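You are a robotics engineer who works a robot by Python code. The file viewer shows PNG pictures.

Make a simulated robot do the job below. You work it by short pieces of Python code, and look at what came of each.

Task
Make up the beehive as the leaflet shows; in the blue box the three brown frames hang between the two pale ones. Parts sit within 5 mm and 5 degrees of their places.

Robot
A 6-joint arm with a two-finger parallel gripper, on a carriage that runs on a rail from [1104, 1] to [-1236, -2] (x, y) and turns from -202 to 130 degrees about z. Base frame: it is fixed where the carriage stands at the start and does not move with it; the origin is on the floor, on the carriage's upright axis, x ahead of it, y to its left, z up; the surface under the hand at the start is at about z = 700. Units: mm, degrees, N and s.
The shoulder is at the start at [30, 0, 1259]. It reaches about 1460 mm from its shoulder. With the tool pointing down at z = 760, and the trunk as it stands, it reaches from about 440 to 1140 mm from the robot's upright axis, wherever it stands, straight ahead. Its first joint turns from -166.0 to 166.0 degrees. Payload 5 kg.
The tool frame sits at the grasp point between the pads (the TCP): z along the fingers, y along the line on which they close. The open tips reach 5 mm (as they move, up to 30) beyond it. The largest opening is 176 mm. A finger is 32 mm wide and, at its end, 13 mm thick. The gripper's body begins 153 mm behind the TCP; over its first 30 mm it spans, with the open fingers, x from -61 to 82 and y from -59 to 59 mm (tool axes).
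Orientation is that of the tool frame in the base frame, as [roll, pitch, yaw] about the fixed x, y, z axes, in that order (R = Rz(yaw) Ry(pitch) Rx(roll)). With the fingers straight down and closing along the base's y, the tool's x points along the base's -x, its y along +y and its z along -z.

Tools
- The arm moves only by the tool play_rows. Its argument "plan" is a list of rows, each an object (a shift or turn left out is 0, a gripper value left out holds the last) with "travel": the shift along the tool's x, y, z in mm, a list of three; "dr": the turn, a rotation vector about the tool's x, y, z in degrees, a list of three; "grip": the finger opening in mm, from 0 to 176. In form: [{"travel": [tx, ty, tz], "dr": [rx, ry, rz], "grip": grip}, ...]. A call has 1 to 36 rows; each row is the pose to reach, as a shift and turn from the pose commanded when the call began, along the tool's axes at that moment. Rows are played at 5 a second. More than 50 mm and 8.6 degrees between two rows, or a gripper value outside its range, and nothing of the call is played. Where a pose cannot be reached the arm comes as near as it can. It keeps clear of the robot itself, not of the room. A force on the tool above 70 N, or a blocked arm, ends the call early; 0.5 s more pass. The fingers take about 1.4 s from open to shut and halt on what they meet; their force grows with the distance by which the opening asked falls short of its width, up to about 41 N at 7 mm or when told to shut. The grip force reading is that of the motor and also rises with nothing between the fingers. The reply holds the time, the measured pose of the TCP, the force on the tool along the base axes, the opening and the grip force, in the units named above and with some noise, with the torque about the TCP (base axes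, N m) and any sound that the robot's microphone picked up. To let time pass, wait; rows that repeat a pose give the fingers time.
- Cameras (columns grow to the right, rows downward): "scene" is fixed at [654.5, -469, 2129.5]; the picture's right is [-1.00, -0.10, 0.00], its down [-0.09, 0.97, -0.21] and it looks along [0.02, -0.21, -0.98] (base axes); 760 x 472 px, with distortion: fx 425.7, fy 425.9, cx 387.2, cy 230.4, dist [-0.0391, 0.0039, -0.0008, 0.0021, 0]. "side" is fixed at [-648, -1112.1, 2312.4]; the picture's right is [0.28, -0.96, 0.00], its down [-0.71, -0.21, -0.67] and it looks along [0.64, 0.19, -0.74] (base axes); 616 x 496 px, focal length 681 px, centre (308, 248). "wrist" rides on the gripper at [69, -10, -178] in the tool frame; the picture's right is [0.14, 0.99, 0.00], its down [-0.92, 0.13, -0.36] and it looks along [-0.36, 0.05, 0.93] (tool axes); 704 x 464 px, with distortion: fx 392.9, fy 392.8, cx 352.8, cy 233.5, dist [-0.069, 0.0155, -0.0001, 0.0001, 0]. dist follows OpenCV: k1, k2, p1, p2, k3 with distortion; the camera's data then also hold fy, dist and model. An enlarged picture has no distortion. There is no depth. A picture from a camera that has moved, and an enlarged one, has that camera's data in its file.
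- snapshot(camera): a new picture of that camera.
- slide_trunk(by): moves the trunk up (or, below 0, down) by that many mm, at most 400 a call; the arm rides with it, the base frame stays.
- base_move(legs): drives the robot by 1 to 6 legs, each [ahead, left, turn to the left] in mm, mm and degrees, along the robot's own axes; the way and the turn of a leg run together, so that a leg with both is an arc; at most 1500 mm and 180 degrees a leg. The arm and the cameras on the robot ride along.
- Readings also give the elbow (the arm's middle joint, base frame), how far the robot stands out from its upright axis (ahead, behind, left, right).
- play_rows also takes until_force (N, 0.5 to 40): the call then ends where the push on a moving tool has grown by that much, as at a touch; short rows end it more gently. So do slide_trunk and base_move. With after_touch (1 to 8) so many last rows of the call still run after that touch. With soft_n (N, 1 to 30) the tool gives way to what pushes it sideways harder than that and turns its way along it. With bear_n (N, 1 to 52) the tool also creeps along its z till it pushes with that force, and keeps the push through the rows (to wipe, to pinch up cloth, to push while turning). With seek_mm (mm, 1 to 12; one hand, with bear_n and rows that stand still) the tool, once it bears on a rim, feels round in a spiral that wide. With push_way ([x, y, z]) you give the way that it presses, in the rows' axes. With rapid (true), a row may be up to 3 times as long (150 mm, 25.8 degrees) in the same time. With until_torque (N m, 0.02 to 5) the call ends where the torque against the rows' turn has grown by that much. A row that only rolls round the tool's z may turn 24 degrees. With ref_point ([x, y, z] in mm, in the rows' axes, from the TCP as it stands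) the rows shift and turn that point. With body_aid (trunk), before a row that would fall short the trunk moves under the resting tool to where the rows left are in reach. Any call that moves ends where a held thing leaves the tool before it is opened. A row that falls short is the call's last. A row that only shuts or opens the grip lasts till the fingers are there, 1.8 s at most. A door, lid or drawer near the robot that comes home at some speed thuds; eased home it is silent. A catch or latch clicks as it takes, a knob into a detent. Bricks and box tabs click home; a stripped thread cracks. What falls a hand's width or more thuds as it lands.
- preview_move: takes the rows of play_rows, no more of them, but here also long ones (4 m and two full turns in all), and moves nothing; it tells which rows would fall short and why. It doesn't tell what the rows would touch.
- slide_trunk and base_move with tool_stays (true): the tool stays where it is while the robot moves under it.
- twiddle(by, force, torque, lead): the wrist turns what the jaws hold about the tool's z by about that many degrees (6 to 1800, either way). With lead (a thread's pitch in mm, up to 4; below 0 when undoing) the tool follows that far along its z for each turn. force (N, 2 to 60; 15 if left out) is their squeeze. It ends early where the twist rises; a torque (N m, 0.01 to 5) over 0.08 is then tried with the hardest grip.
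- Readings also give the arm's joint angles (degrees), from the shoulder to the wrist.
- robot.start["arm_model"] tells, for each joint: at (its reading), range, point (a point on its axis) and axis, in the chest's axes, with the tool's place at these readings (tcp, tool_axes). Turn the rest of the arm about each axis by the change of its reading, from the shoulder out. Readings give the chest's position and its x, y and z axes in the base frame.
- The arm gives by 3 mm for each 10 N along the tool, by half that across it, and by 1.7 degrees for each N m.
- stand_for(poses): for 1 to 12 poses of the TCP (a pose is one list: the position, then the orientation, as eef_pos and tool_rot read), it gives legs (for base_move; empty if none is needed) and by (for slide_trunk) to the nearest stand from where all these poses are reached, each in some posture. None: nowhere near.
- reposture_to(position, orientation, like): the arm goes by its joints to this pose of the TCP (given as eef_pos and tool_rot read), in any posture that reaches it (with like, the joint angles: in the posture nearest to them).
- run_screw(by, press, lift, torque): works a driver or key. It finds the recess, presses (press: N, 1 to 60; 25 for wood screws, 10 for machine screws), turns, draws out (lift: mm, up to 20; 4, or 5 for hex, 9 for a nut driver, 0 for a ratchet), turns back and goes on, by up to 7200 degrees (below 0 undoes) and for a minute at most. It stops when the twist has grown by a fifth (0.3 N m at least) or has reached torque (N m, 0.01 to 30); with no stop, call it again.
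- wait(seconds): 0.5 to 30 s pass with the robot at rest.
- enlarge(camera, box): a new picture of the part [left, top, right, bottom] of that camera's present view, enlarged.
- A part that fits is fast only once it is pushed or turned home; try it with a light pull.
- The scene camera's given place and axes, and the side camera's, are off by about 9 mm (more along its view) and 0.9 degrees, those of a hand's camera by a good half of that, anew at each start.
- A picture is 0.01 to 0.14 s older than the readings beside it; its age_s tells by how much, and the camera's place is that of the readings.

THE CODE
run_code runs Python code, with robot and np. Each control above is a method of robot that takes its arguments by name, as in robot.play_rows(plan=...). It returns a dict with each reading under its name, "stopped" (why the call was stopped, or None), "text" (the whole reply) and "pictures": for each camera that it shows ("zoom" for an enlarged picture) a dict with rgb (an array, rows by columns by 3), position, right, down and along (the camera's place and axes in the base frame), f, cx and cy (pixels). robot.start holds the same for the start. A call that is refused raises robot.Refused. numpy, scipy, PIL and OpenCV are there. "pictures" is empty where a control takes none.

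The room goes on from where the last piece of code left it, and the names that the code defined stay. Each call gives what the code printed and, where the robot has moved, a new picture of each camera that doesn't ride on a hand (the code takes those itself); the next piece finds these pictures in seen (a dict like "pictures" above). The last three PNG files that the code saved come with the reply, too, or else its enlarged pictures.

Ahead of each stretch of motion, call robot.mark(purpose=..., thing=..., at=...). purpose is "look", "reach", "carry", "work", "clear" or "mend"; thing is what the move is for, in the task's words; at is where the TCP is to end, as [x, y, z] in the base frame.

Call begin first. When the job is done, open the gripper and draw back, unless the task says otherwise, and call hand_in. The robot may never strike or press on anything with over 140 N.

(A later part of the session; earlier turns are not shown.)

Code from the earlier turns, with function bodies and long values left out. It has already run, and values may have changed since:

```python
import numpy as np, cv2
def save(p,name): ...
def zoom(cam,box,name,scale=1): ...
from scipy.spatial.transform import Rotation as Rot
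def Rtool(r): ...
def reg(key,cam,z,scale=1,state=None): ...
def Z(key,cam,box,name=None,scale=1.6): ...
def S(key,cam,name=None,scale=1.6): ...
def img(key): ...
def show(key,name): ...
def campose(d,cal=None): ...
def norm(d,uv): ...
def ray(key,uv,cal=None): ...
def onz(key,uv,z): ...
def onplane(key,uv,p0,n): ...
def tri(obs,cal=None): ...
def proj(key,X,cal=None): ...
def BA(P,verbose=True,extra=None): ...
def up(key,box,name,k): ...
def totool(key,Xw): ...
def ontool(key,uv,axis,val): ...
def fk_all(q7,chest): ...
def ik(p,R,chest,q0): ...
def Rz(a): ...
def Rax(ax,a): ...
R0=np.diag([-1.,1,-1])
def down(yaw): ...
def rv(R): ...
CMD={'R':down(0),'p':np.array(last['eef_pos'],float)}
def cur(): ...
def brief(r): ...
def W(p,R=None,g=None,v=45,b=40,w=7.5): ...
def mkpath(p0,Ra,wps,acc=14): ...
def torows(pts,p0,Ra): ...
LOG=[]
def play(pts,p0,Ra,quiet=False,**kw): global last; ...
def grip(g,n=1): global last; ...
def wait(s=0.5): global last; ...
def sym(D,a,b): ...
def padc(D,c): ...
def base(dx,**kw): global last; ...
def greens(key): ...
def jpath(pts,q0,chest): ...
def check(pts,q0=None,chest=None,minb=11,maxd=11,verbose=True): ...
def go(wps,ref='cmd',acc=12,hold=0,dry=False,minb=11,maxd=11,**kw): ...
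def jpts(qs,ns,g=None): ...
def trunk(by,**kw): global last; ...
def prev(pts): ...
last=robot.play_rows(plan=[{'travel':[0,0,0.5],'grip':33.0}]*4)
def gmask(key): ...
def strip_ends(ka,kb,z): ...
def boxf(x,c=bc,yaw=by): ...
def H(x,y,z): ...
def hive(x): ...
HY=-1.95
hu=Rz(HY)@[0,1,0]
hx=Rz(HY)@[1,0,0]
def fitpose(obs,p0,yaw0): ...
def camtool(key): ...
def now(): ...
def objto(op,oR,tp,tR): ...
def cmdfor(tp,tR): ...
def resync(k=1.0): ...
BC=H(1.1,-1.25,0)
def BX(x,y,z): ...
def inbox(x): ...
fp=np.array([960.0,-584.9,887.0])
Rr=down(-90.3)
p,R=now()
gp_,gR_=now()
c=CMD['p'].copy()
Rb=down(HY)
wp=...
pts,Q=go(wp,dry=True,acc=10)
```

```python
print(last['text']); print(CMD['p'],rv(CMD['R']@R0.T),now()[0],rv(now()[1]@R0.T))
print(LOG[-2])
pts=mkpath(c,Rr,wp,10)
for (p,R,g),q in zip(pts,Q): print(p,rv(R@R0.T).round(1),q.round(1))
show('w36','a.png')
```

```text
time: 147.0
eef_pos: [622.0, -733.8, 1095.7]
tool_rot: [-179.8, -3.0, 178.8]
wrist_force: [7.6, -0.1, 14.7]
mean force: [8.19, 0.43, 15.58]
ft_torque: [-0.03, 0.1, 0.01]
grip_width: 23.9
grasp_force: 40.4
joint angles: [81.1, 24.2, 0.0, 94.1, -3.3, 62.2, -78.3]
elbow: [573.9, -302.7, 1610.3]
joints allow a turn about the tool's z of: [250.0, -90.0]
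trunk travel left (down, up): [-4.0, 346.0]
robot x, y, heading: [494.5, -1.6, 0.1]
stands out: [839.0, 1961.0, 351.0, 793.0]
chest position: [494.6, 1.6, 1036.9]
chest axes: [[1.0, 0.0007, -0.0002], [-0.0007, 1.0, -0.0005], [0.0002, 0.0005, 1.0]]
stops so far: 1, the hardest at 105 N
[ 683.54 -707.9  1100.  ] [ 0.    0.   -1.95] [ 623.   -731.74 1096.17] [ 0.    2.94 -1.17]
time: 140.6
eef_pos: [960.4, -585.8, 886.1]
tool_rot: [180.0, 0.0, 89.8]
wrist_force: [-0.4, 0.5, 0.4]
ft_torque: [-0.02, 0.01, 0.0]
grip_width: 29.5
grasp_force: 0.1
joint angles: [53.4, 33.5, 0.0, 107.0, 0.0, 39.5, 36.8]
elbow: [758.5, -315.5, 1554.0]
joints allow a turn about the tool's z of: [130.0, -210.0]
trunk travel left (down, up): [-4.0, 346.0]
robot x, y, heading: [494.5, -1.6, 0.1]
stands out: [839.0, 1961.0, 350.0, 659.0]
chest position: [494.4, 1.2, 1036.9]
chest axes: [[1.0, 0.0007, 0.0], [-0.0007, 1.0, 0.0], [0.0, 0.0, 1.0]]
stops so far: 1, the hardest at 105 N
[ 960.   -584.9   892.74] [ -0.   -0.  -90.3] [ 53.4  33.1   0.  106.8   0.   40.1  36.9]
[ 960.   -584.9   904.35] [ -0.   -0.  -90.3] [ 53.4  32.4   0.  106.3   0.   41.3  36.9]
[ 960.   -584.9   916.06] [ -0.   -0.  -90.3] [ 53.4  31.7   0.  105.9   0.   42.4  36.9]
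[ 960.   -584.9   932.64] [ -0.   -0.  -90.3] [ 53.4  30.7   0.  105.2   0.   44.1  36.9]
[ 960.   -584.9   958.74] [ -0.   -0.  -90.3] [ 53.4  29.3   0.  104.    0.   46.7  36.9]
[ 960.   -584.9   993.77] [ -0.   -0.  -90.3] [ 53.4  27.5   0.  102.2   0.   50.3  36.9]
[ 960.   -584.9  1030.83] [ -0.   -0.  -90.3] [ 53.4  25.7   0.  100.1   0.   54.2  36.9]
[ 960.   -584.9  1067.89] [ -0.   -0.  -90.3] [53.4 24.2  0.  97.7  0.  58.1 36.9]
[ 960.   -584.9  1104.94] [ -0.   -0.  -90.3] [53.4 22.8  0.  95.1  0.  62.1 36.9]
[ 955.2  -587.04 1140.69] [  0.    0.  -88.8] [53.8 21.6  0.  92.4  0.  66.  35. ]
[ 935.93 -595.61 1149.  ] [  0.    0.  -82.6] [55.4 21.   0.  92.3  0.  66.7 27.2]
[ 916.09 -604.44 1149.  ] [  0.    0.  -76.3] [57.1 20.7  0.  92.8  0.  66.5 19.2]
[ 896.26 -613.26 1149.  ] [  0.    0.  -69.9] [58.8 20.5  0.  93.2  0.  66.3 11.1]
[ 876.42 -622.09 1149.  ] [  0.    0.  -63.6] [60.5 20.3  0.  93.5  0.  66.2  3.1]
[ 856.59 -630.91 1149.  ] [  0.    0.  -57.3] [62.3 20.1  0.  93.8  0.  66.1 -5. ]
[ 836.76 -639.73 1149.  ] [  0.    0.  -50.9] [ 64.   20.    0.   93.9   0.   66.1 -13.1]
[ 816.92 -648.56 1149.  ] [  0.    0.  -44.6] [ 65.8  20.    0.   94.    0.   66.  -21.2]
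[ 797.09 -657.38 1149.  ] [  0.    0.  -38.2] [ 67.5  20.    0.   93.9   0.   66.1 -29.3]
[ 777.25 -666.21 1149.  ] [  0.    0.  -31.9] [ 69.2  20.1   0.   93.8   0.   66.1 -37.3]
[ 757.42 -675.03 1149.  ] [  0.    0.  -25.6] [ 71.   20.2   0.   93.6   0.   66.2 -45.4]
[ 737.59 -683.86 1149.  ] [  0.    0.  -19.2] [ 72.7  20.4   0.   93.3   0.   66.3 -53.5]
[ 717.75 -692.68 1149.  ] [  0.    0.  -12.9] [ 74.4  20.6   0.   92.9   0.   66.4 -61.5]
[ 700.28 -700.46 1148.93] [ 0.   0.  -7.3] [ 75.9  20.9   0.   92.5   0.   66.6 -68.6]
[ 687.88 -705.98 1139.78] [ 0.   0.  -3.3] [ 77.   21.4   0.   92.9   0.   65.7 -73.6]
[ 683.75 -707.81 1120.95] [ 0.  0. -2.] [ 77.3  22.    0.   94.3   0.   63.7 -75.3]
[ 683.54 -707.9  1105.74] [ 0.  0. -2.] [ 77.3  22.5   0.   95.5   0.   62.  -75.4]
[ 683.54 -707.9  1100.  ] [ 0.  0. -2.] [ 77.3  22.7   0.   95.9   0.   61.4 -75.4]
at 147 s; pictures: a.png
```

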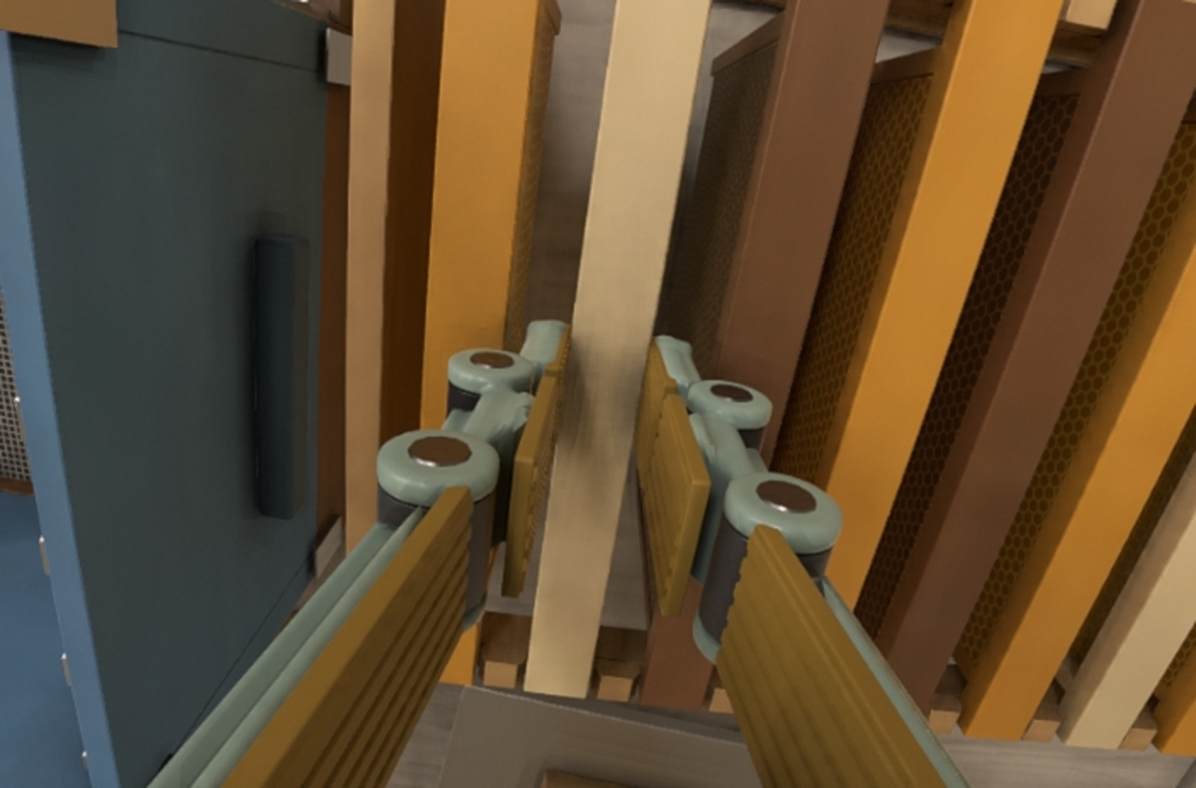

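```python
robot.mark(purpose='mend',thing='pale frame (lift it off the wall)',at=[622,-733,1130])
rows=[{'travel':[0,0,-d]} for d in [2,6,12,18,24,30,35,35,35]]
last=robot.play_rows(plan=rows); brief(last); print(last['joint angles'])
wait(1.0); print(last['joint angles'],last['chest position'])
print(now()[0],rv(now()[1]@R0.T))
S('w38','wrist','a.png',1.7)
Z('d38_a','side',[180,110,350,280],'b.png',1.8)
```

```text
t 149.0 pos [623.2, -731.3, 1123.8] rot [180.0, -2.7, 178.7] F [0.8, 0.2, -2.0] T [0.03, -0.04, -0.02] w 23.9 gf 40.3 stop None
    ['mean force: [-0.11, -0.09, -0.9]', "joints allow a turn about the tool's z of: [250.0, -90.0]", 'stops so far: 1, the hardest at 105 N']
[81.2, 23.3, 0.0, 91.9, -2.9, 65.4, -78.6]
t 150.0 pos [623.1, -731.3, 1123.7] rot [180.0, -2.7, 178.7] F [0.2, 0.4, -0.7] T [-0.02, -0.03, 0.03] w 23.9 gf 40.7 stop None
    ['mean force: [0.05, 0.33, -1.17]', 'stops so far: 1, the hardest at 105 N']
[81.2, 23.3, 0.0, 92.0, -2.9, 65.4, -78.6] [494.4, 1.2, 1036.8]
[ 622.93 -731.96 1123.44] [ 0.19  2.81 -1.25]
at 150 s; pictures: scene, side, a.png, b.png
```

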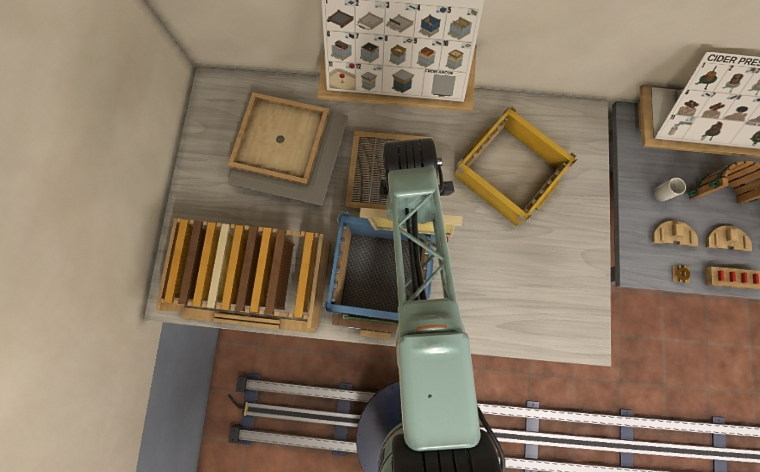

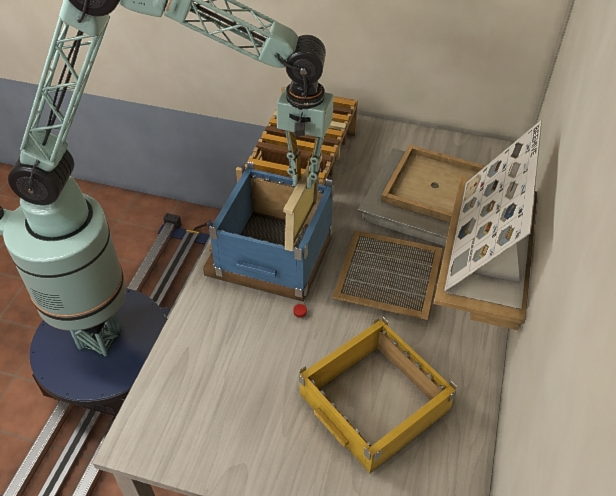

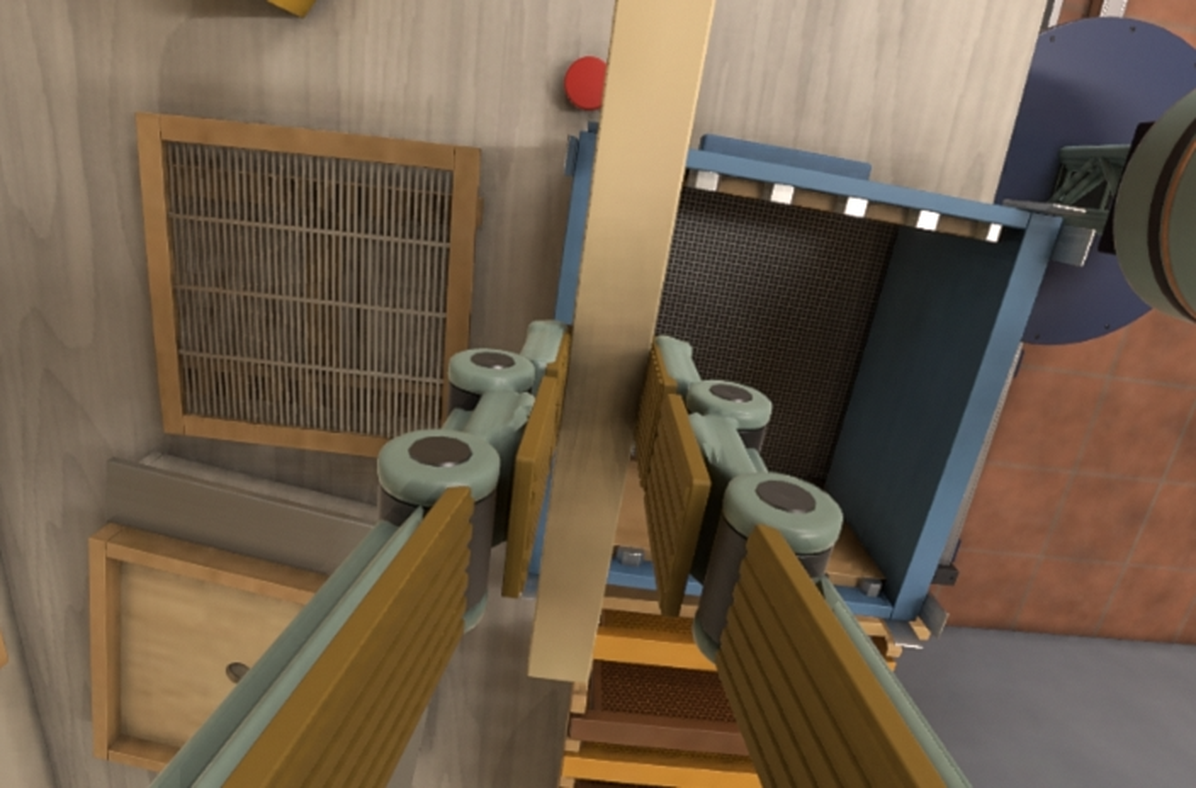

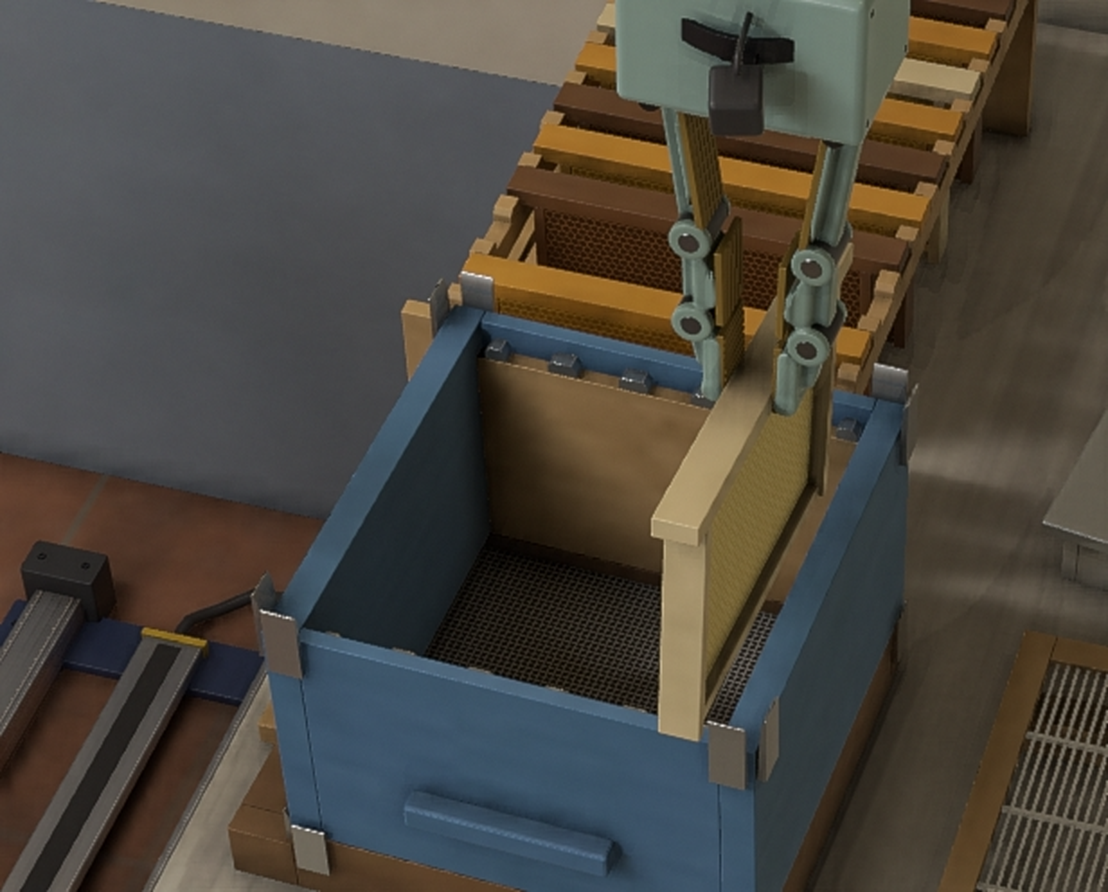

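```python
resync(1.0)
Z('s38_a','scene',[345,185,475,265],'a.png',1.6)
Z('d38_b','side',[265,170,335,260],'b.png',1.8)
Z('s38_b','scene',[315,200,455,345],'c.png',1.6)
```

```text
resync [-60.53 -23.73  23.57] [0.16 2.75 0.67]
at 150 s; pictures: a.png, b.png, c.png
```

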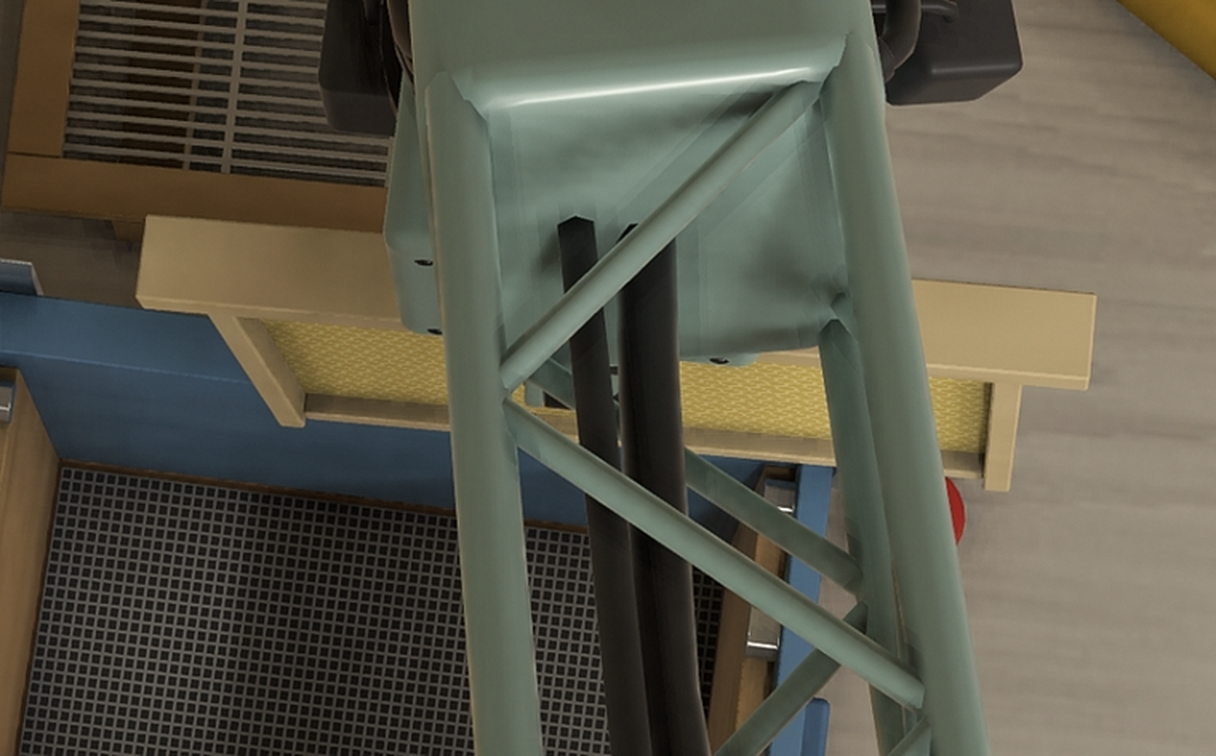

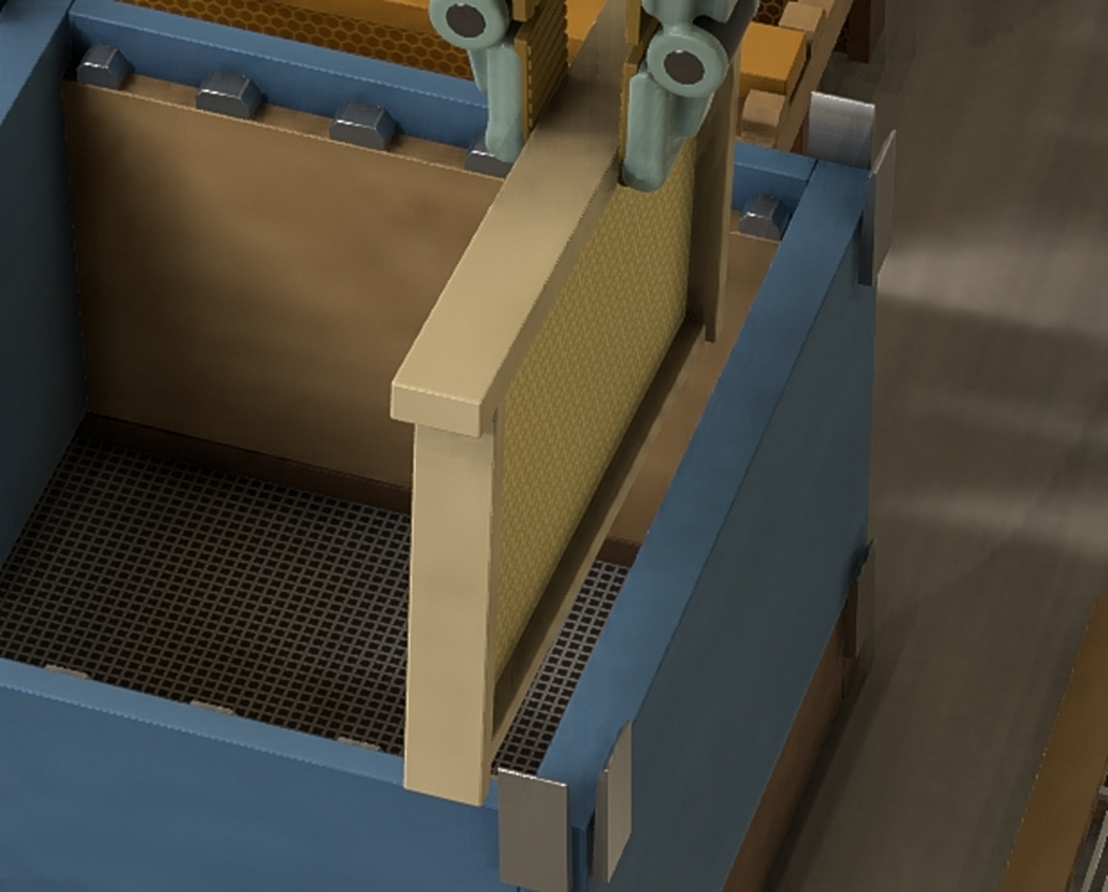

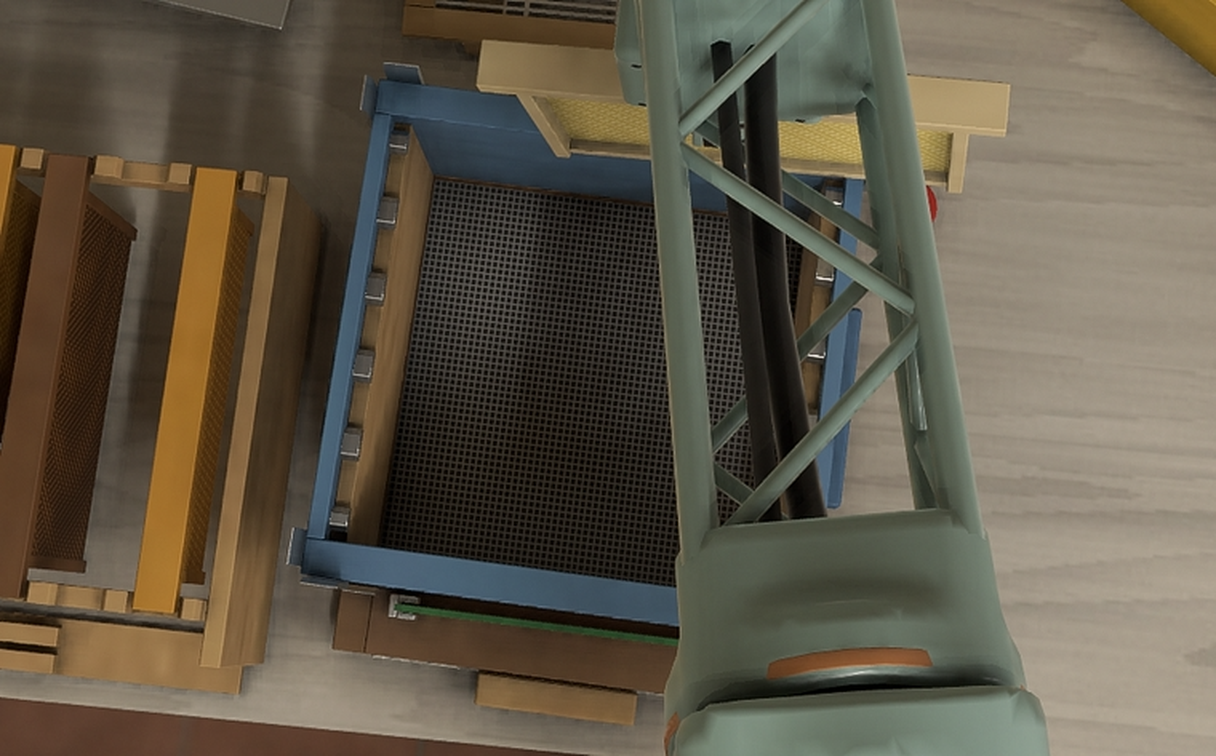

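```python
T={'mb':[('s38_a',(1096,294)),('d38_b',(483,403))],'mf':[('s38_a',(1089,376)),('d38_b',(392,386))],'pb':[('s38_a',(146,215)),('w38',(529,676))],'pf':[('s38_a',(136,295)),('w38',(583,682))],'bot':[('s38_a',(1008,490)),('d38_b',(405,787))]}
pt,Rt=now(); Tt={}
for k,o in T.items():
    x,e=tri(o); Tt[k]=x; print(k,x,e,Rt.T@(x-pt))
m=(Tt['mb']+Tt['mf'])/2; p_=(Tt['pb']+Tt['pf'])/2; d=p_-m; print(np.linalg.norm(d),np.degrees(np.arctan2(d[2],d[0])),np.degrees(np.arctan2(d[1],d[0])),Rt.T@((m+p_)/2-pt))
print('at grasp',[ontool('w36',uv,2,18.0) for uv in [(524,692),(586,698)]])
```

```text
mb [ 495.34 -742.03 1119.83] [0.1, 0.1] [127.01 -12.88   9.83]
mf [ 495.45 -719.06 1119.59] [1.0, 1.0] [127.39  10.08  10.14]
pb [ 749.18 -747.3  1089.29] [0.4, 0.4] [-128.07  -12.67   27.86]
pf [ 749.65 -725.4  1088.81] [0.2, 0.2] [-128.09    9.24   28.39]
bot [ 494.78 -718.41  970.55] [0.4, 0.4] [120.75  10.31 159.04]
255.92631189489381 -6.882171972856663 -1.3100682601598683 [-0.44 -1.56 19.05]
at grasp [array([-126.06,  -14.21,   18.  ]), array([-125.4 ,    9.56,   18.  ])]
at 150 s; pictures: none, as the robot has not moved
```

```python
def err(show=True):
    p,R=now(); p2,R2=cur(); p=(p+p2)/2; R=Rot.from_matrix([R,R2]).mean().as_matrix()
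    dp=p-CMD['p']; dr=rv(R@CMD['R'].T)
    if show: print('err',dp,dr)
    return np.linalg.norm(dp),np.linalg.norm(dr)
ex=d/np.linalg.norm(d); ey=Rt[:,1]-ex*(ex@Rt[:,1]); ey/=np.linalg.norm(ey); FR=np.array([ex,ey,np.cross(ex,ey)]).T; FP=(m+p_)/2
fo=Rt.T@(FP-pt); fo[1]=0; FO=Rt.T@FR
def toolfor(tp,tR): R=tR@FO.T; return tp-R@fo,R
robot.mark(purpose='carry',thing='pale frame',at=list(BX(0,-88,928)))
p1,R1=toolfor(BX(0,-88,1108),Rz(HY)); p2,_=toolfor(BX(0,-88,1085),Rz(HY))
go([W(p1,R1,v=15,w=2,b=10),W(p2,R1,v=10)],acc=6,hold=1); err()
```

```text
t 152.3 pos [715.4, -696.5, 1102.1] rot [179.7, 7.7, 177.7] F [0.3, -0.7, 0.7] T [-0.06, 0.04, 0.0] w 23.9 gf 40.5 stop None
    ["joints allow a turn about the tool's z of: [250.0, -90.0]", 'stops so far: 1, the hardest at 105 N']
err [33.37 11.3  -2.56] [ 0.16 -3.73 -0.28]
at 152 s; pictures: scene, side
```

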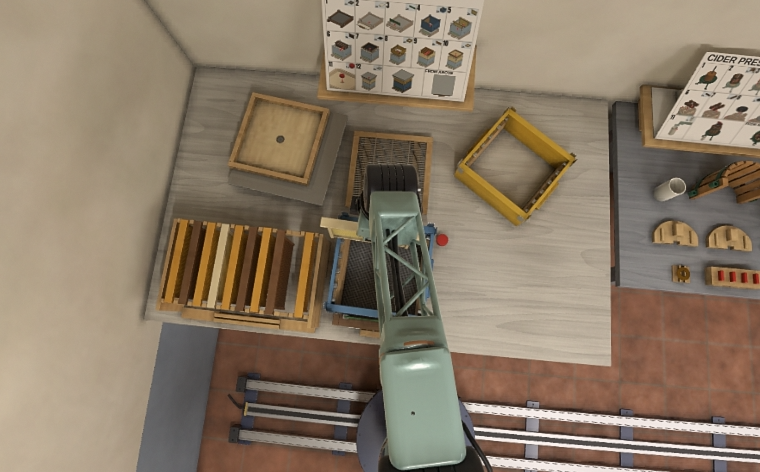

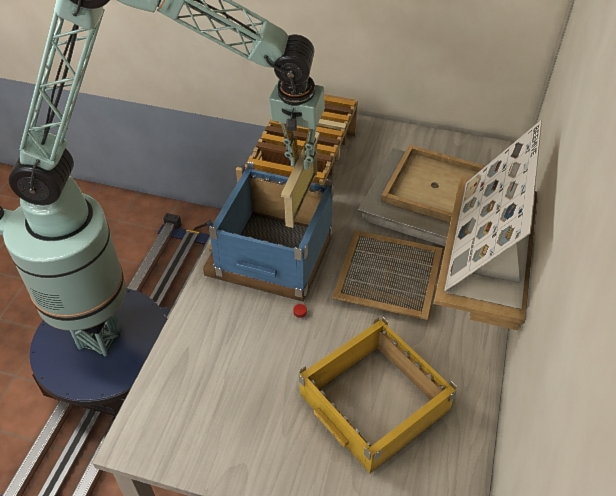

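```python
print(last['text'])
wait(1.0); err(); print(last['joint angles'])
print(ik(CMD['p'],CMD['R'],last['chest position'],last['joint angles']))
pstart=np.array([623.0,-731.6,1123.6]); Rstart=Rot.from_rotvec(np.radians([0.16,2.75,-1.28])).as_matrix()@R0
pts=mkpath(pstart,Rstart,[W(p1,R1,v=15,w=2,b=10),W(p2,R1,v=10)],6)
for p,R,g in pts: print(p,rv(R@R0.T))
import inspect
print(R0, CMD['R'], np.linalg.det(CMD['R']), np.linalg.svd(CMD['R'])[1].tolist())
```

```text
time: 152.3
eef_pos: [715.4, -696.5, 1102.1]
tool_rot: [179.7, 7.7, 177.7]
wrist_force: [0.3, -0.7, 0.7]
ft_torque: [-0.06, 0.04, 0.0]
grip_width: 23.9
grasp_force: 40.5
joint angles: [78.2, 21.6, 0.0, 98.1, 9.0, 59.0, -80.5]
elbow: [580.6, -272.9, 1624.8]
joints allow a turn about the tool's z of: [250.0, -90.0]
trunk travel left (down, up): [-4.0, 346.0]
robot x, y, heading: [494.5, -1.6, 0.1]
stands out: [839.0, 1961.0, 350.0, 757.0]
chest position: [494.4, 1.2, 1036.9]
chest axes: [[1.0, 0.0007, 0.0], [-0.0007, 1.0, 0.0], [0.0, 0.0, 1.0]]
stops so far: 1, the hardest at 105 N
t 153.3 pos [715.5, -696.5, 1102.2] rot [179.7, 7.7, 177.7] F [0.7, -0.1, -1.2] T [0.0, 0.03, -0.02] w 23.9 gf 40.2 stop None
    ['mean force: [0.04, 0.12, -1.04]', 'stops so far: 1, the hardest at 105 N']
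err [33.43 11.26 -2.47] [ 0.16 -3.72 -0.27]
[78.2, 21.6, 0.0, 98.1, 8.9, 59.0, -80.5]
(array([ 79.3 ,  22.1 ,   0.  ,  96.48,   4.56,  60.6 , -79.63]), np.float64(3.2901556655746743e-13))
[ 626.08 -730.35 1123.78] [ 0.15  2.39 -1.31]
[ 633.61 -727.31 1124.21] [ 0.12  1.52 -1.39]
[ 645.25 -722.6  1124.88] [ 0.07  0.17 -1.51]
[ 657.71 -717.57 1125.59] [ 0.03 -1.28 -1.63]
[ 670.17 -712.53 1126.31] [-0.02 -2.72 -1.76]
[ 679.96 -708.57 1123.73] [-0.06 -3.86 -1.86]
[ 681.75 -707.84 1115.16] [-0.07 -4.06 -1.88]
[ 681.75 -707.84 1107.3 ] [-0.07 -4.06 -1.88]
[ 681.75 -707.84 1103.98] [-0.07 -4.06 -1.88]
[[-1.  0.  0.]
 [ 0.  1.  0.]
 [ 0.  0. -1.]] [[-2.45  0.1   0.21]
 [ 0.05  2.44 -0.17]
 [-0.03  0.16 -1.03]] 6.1348490918809855 [2.476862685630456, 2.445233088762583, 1.0129352615116114]
at 153 s; pictures: scene, side
```

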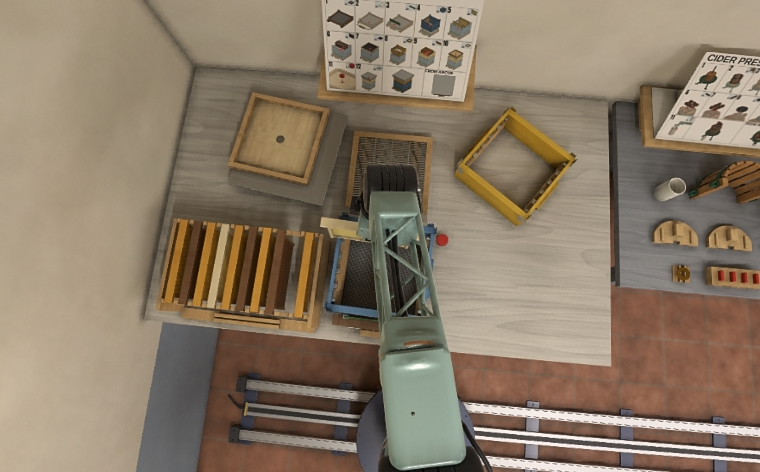

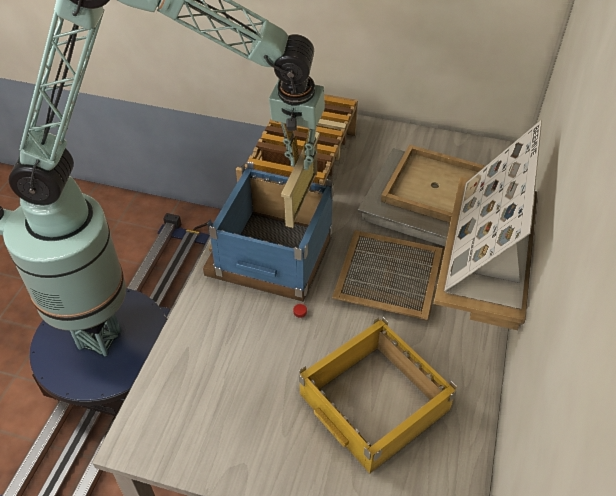

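```python
def orth(R):
    U,s,Vt=np.linalg.svd(R); return U@Vt
def torows(pts,p0,Ra):
    Rc=orth(CMD['R']); Ra=orth(Ra); rows=[]
    for p,R,g in pts:
        row={'travel':[round(float(x),2) for x in Rc.T@(p-p0)],'dr':[round(float(x),3) for x in Rc.T@rv(orth(R)@Ra.T)]}
        assert abs(np.linalg.norm(row['travel'])-np.linalg.norm(p-p0))<0.05
        if g is not None: row['grip']=float(g)
        rows.append(row)
    return rows
def play(pts,p0,Ra,quiet=False,**kw):
    global last
    nch=int(np.ceil(len(pts)/36)); sz=int(np.ceil(len(pts)/nch)); Ra=orth(Ra); CMD['R']=orth(CMD['R'])
    for c in range(nch):
        ch=pts[c*sz:(c+1)*sz]
        r=robot.play_rows(plan=torows(ch,p0,Ra),**kw); last=r; LOG.append(r['text'])
        dp=CMD['p']-p0; dR=Ra.T@CMD['R']
        if r['stopped']:
            pm,Rm=cur()
            if "on the row's line" in r['stopped']:
                L=[(p0,Ra)]+[(a,orth(b)) for a,b,_ in ch]; best=None
                import re
                k=int(re.search(r'row (\d+)',r['stopped']).group(1))
                for i in range(max(0,k-4),min(k,len(L)-1)):
                    a,b=L[i][0]+dp,L[i+1][0]+dp; n=(b-a)@(b-a); t=np.clip((pm-a)@(b-a)/n,0,1) if n>1e-9 else 1.
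                    q=a+t*(b-a); dd=np.linalg.norm(q-pm)
                    if best is None or dd<best[0]: best=(dd,q,Rot.from_rotvec(t*Rot.from_matrix(L[i+1][1]@L[i][1].T).as_rotvec()).as_matrix()@L[i][1]@dR)
                CMD['p'],CMD['R']=best[1],orth(best[2])
            else: CMD['p'],CMD['R']=pm,Rm
            break
        CMD['R']=orth(orth(ch[-1][1])@dR); CMD['p']=ch[-1][0]+dp
        p0,Ra=ch[-1][0],orth(ch[-1][1])
    if not quiet: brief(last)
    return last
def brief(r):
    ex=[l for l in r['text'].split('\n') if not l.startswith(('time','eef_pos','tool_rot','wrist_force','ft_torque','grip_width','grasp_force','joint','elbow','trunk travel','robot x','stands out','chest','stops so far: 1,','stopped'))]
    print('t',r['time'],'pos',r['eef_pos'],'rot',r['tool_rot'],'F',r['wrist_force'],'T',r['ft_torque'],'w',r['grip_width'],'gf',r['grasp_force'],'stop',(r['stopped'] or '')[:60],ex if ex else '')
CMD['R']=orth(CMD['R']); resync(1.0)
R1=orth(R1); p3,_=toolfor(BX(0,-88,1075),Rz(HY))
go([W(p2,R1,v=12,w=2,b=6),W(p3,R1,v=8)],acc=6,hold=1); err()
Z('s39_a','scene',[315,190,455,335],'a.png',1.6)
Z('d39_a','side',[180,130,350,300],'b.png',1.8)
```

```text
resync [33.43 11.26 -2.47] [ 0.16 -3.72 -0.27]
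t 154.7 pos [682.9, -707.6, 1093.7] rot [-179.8, 4.4, 177.9] F [0.5, -0.5, -2.0] T [0.04, 0.02, -0.04] w 23.9 gf 40.5 stop  
err [0.82 0.29 0.16] [-0.2  -0.26 -0.19]
at 155 s; pictures: scene, side, a.png, b.png
```

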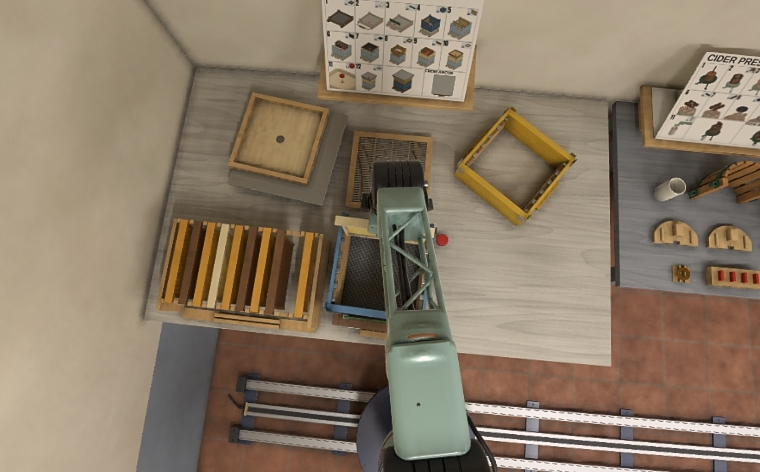

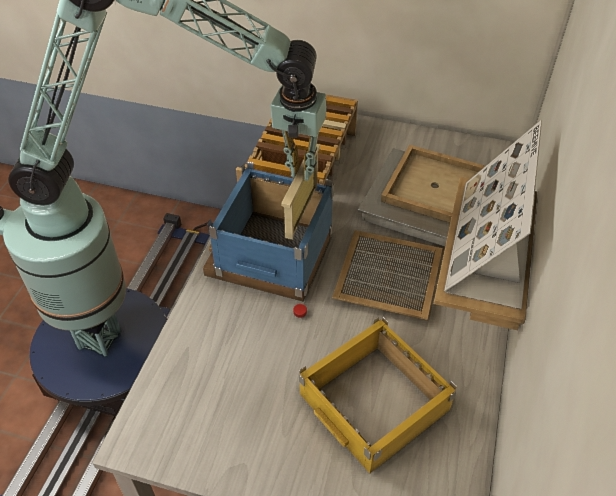

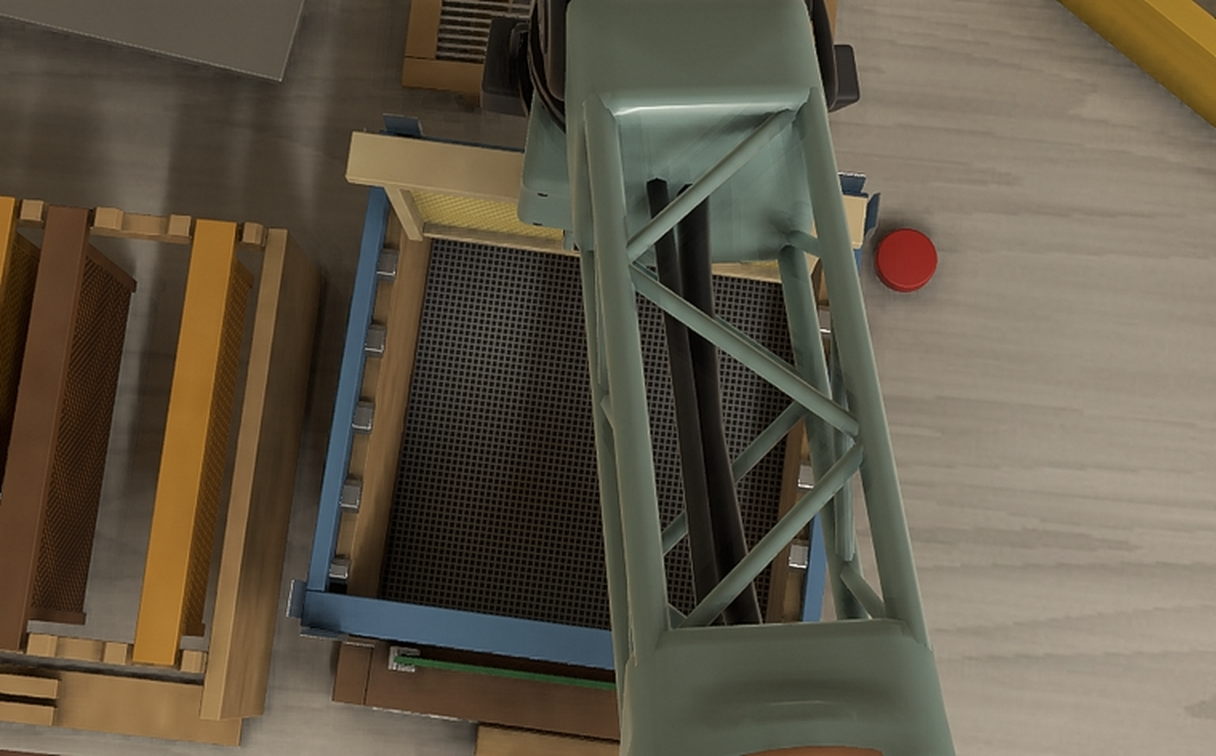

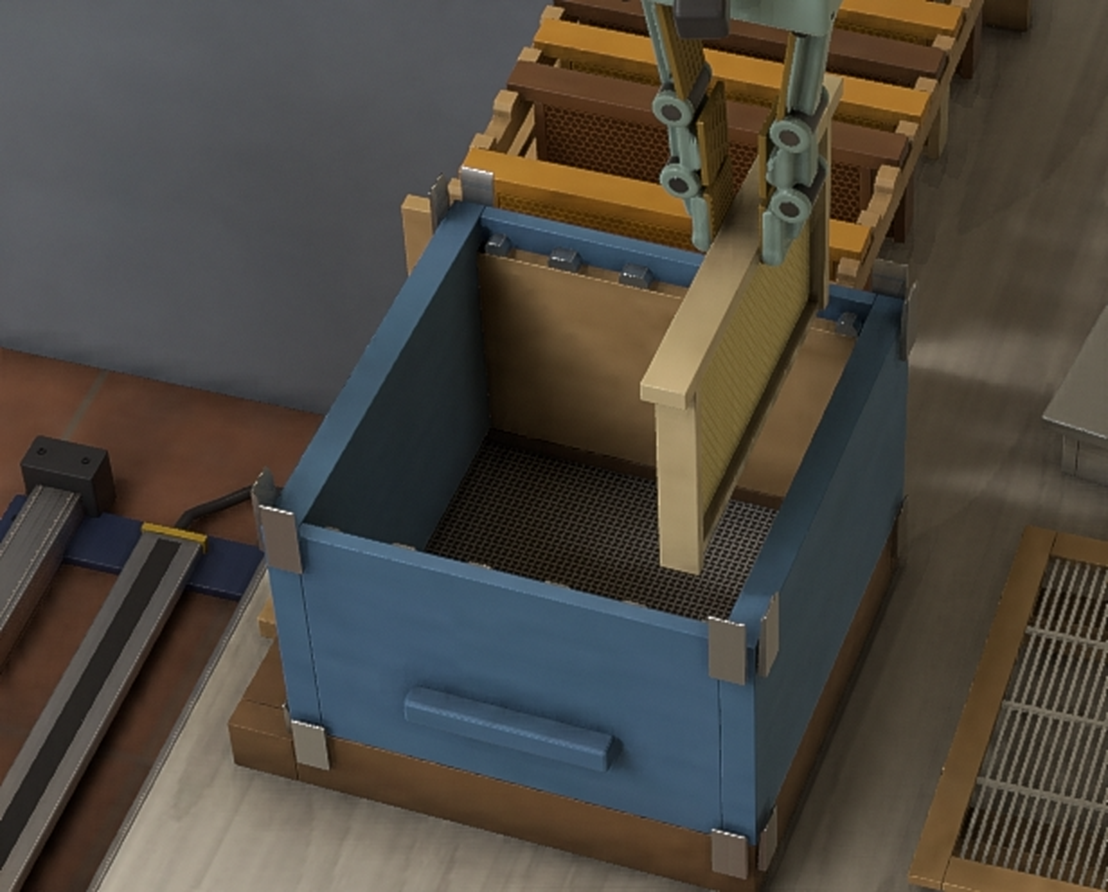

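```python
p4,_=toolfor(BX(0,-88,933),Rz(HY))
go([W(p4-[0.5,0,0],Rax([0,1,0],0.25)@R1,v=25)],acc=8,hold=1); err()
Z('s40_a','scene',[330,205,445,260],'a.png',1.6)
Z('d40_a','side',[260,150,350,260],'b.png',1.8)
S('w40','wrist','c.png',1.7)
```

```text
t 157.1 pos [681.5, -707.9, 950.7] rot [-180.0, 3.7, 177.8] F [-0.1, 0.3, -0.8] T [-0.01, 0.02, -0.01] w 23.9 gf 40.3 stop  
err [ 0.42  0.13 -0.71] [-0.04  0.14 -0.31]
at 157 s; pictures: scene, side, a.png, b.png, c.png
```

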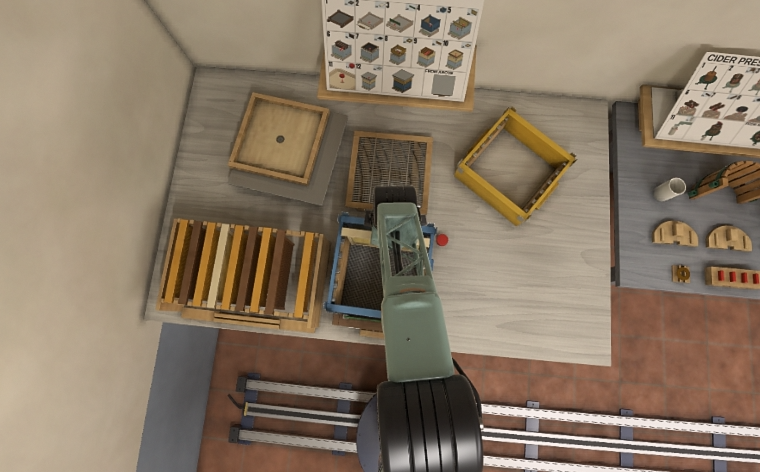

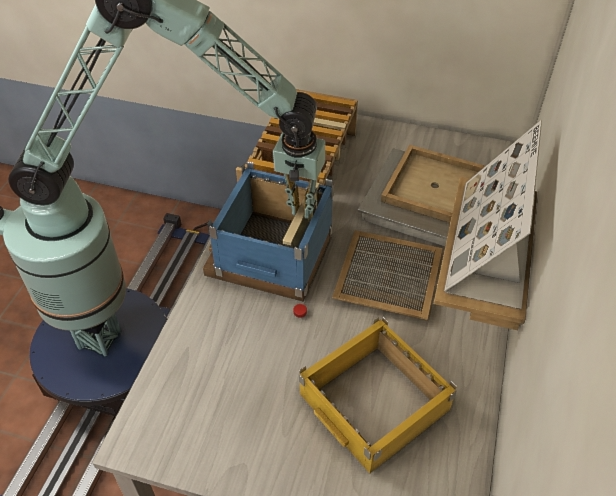

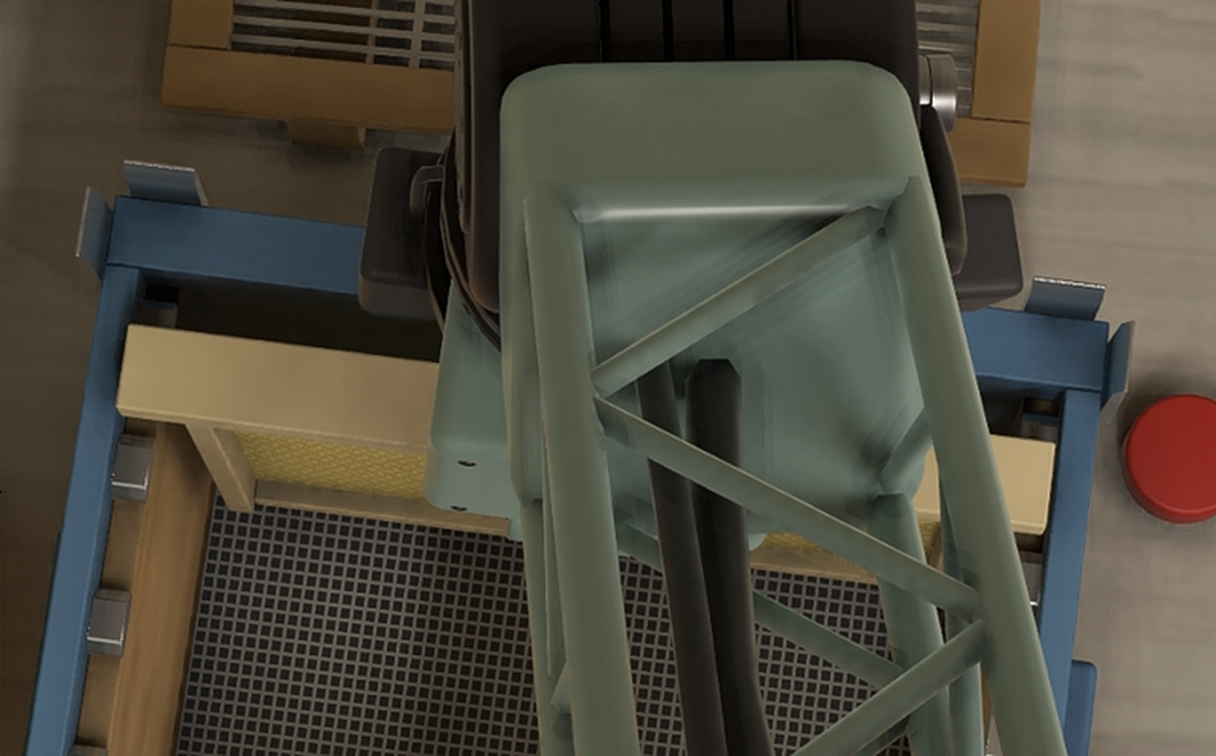

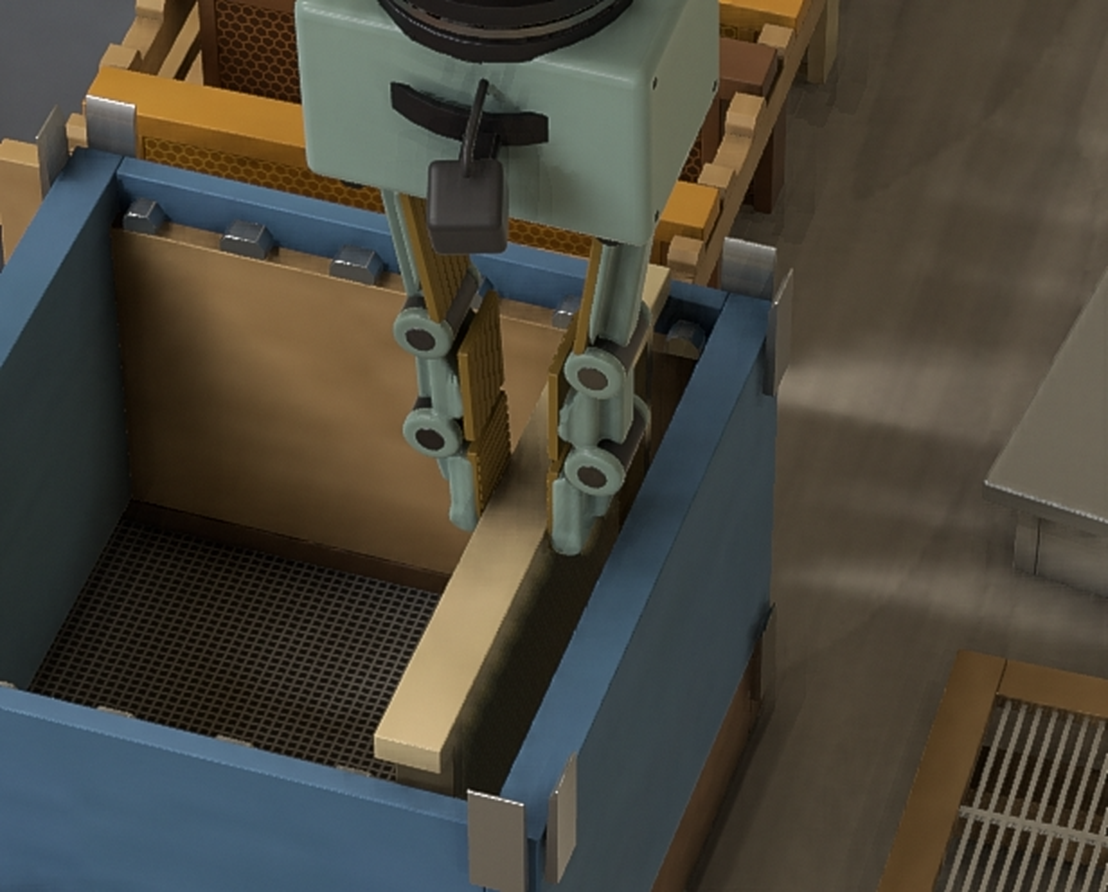

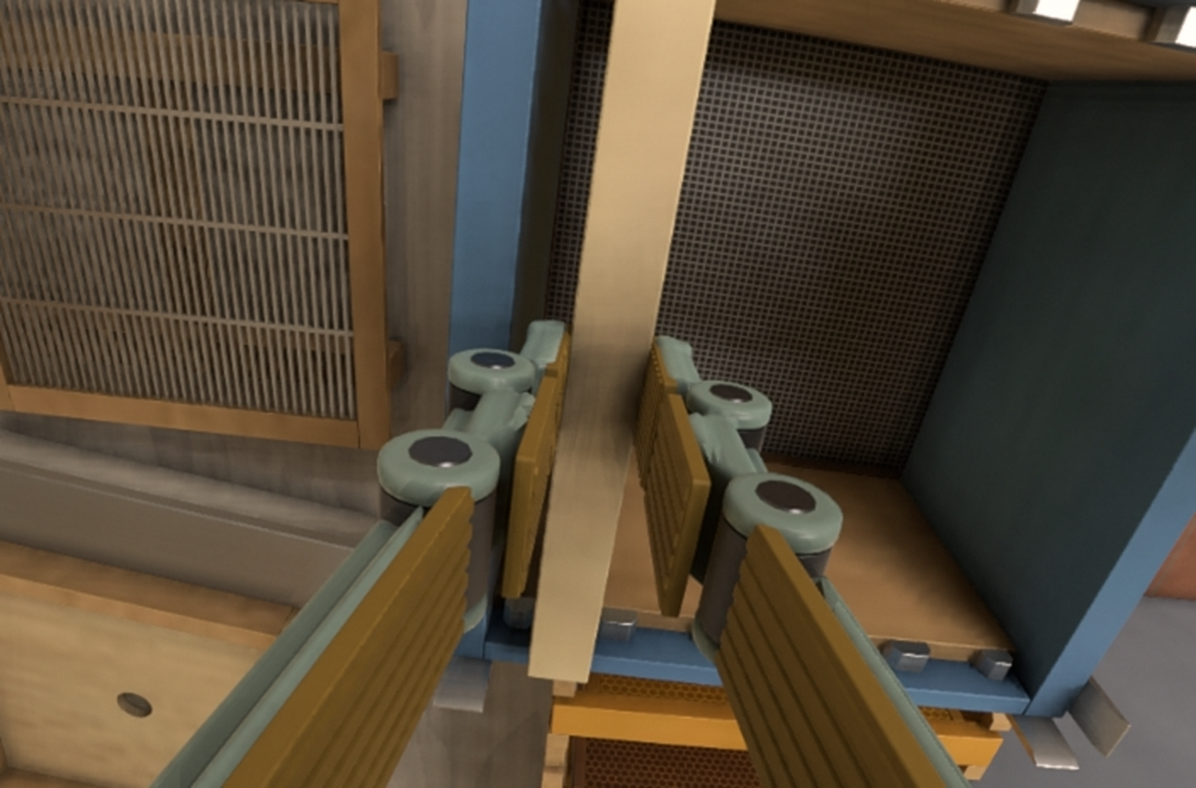

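```python
E=[inbox(onz('s40_a',uv,932.5)) for uv in [(128,324),(117,408),(1055,443),(1047,526)]]; print(E)
print([inbox(onz('s40_a',uv,913)) for uv in [(141,268),(1064,389)]])
cx_,cy_=np.mean(E,axis=0)[:2]; print(cx_,cy_+88)
c=CMD['p'].copy(); cor=-hx*cx_-hu*(cy_+88)
go([W(c+cor+[0,0,-4],CMD['R'],v=3,b=2),W(c+cor+[0,0,-30],CMD['R'],v=3.5)],acc=3,until_force=4)
Z('s41_a','scene',[330,205,445,260],'a.png',1.6)
Z('d41_a','side',[260,150,350,260],'b.png',1.8)
```

```text
[array([ 127.86, -100.19,  932.5 ]), array([127.28, -76.58, 932.5 ]), array([-127.78,  -99.99,  932.5 ]), array([-128.13,  -76.9 ,  932.5 ])]
[array([ 129.4 , -120.45,  913.  ]), array([-130.02, -119.44,  913.  ])]
-0.18951409074209025 -0.4149595390439913
t 159.5 pos [681.4, -707.7, 926.5] rot [-180.0, 3.8, 177.8] F [1.2, 2.8, -1.1] T [-0.03, -0.01, 0.02] w 23.9 gf 40.8 stop stopped in row 10: the force on the tool changed by as much
at 159 s; pictures: scene, side, a.png, b.png
```

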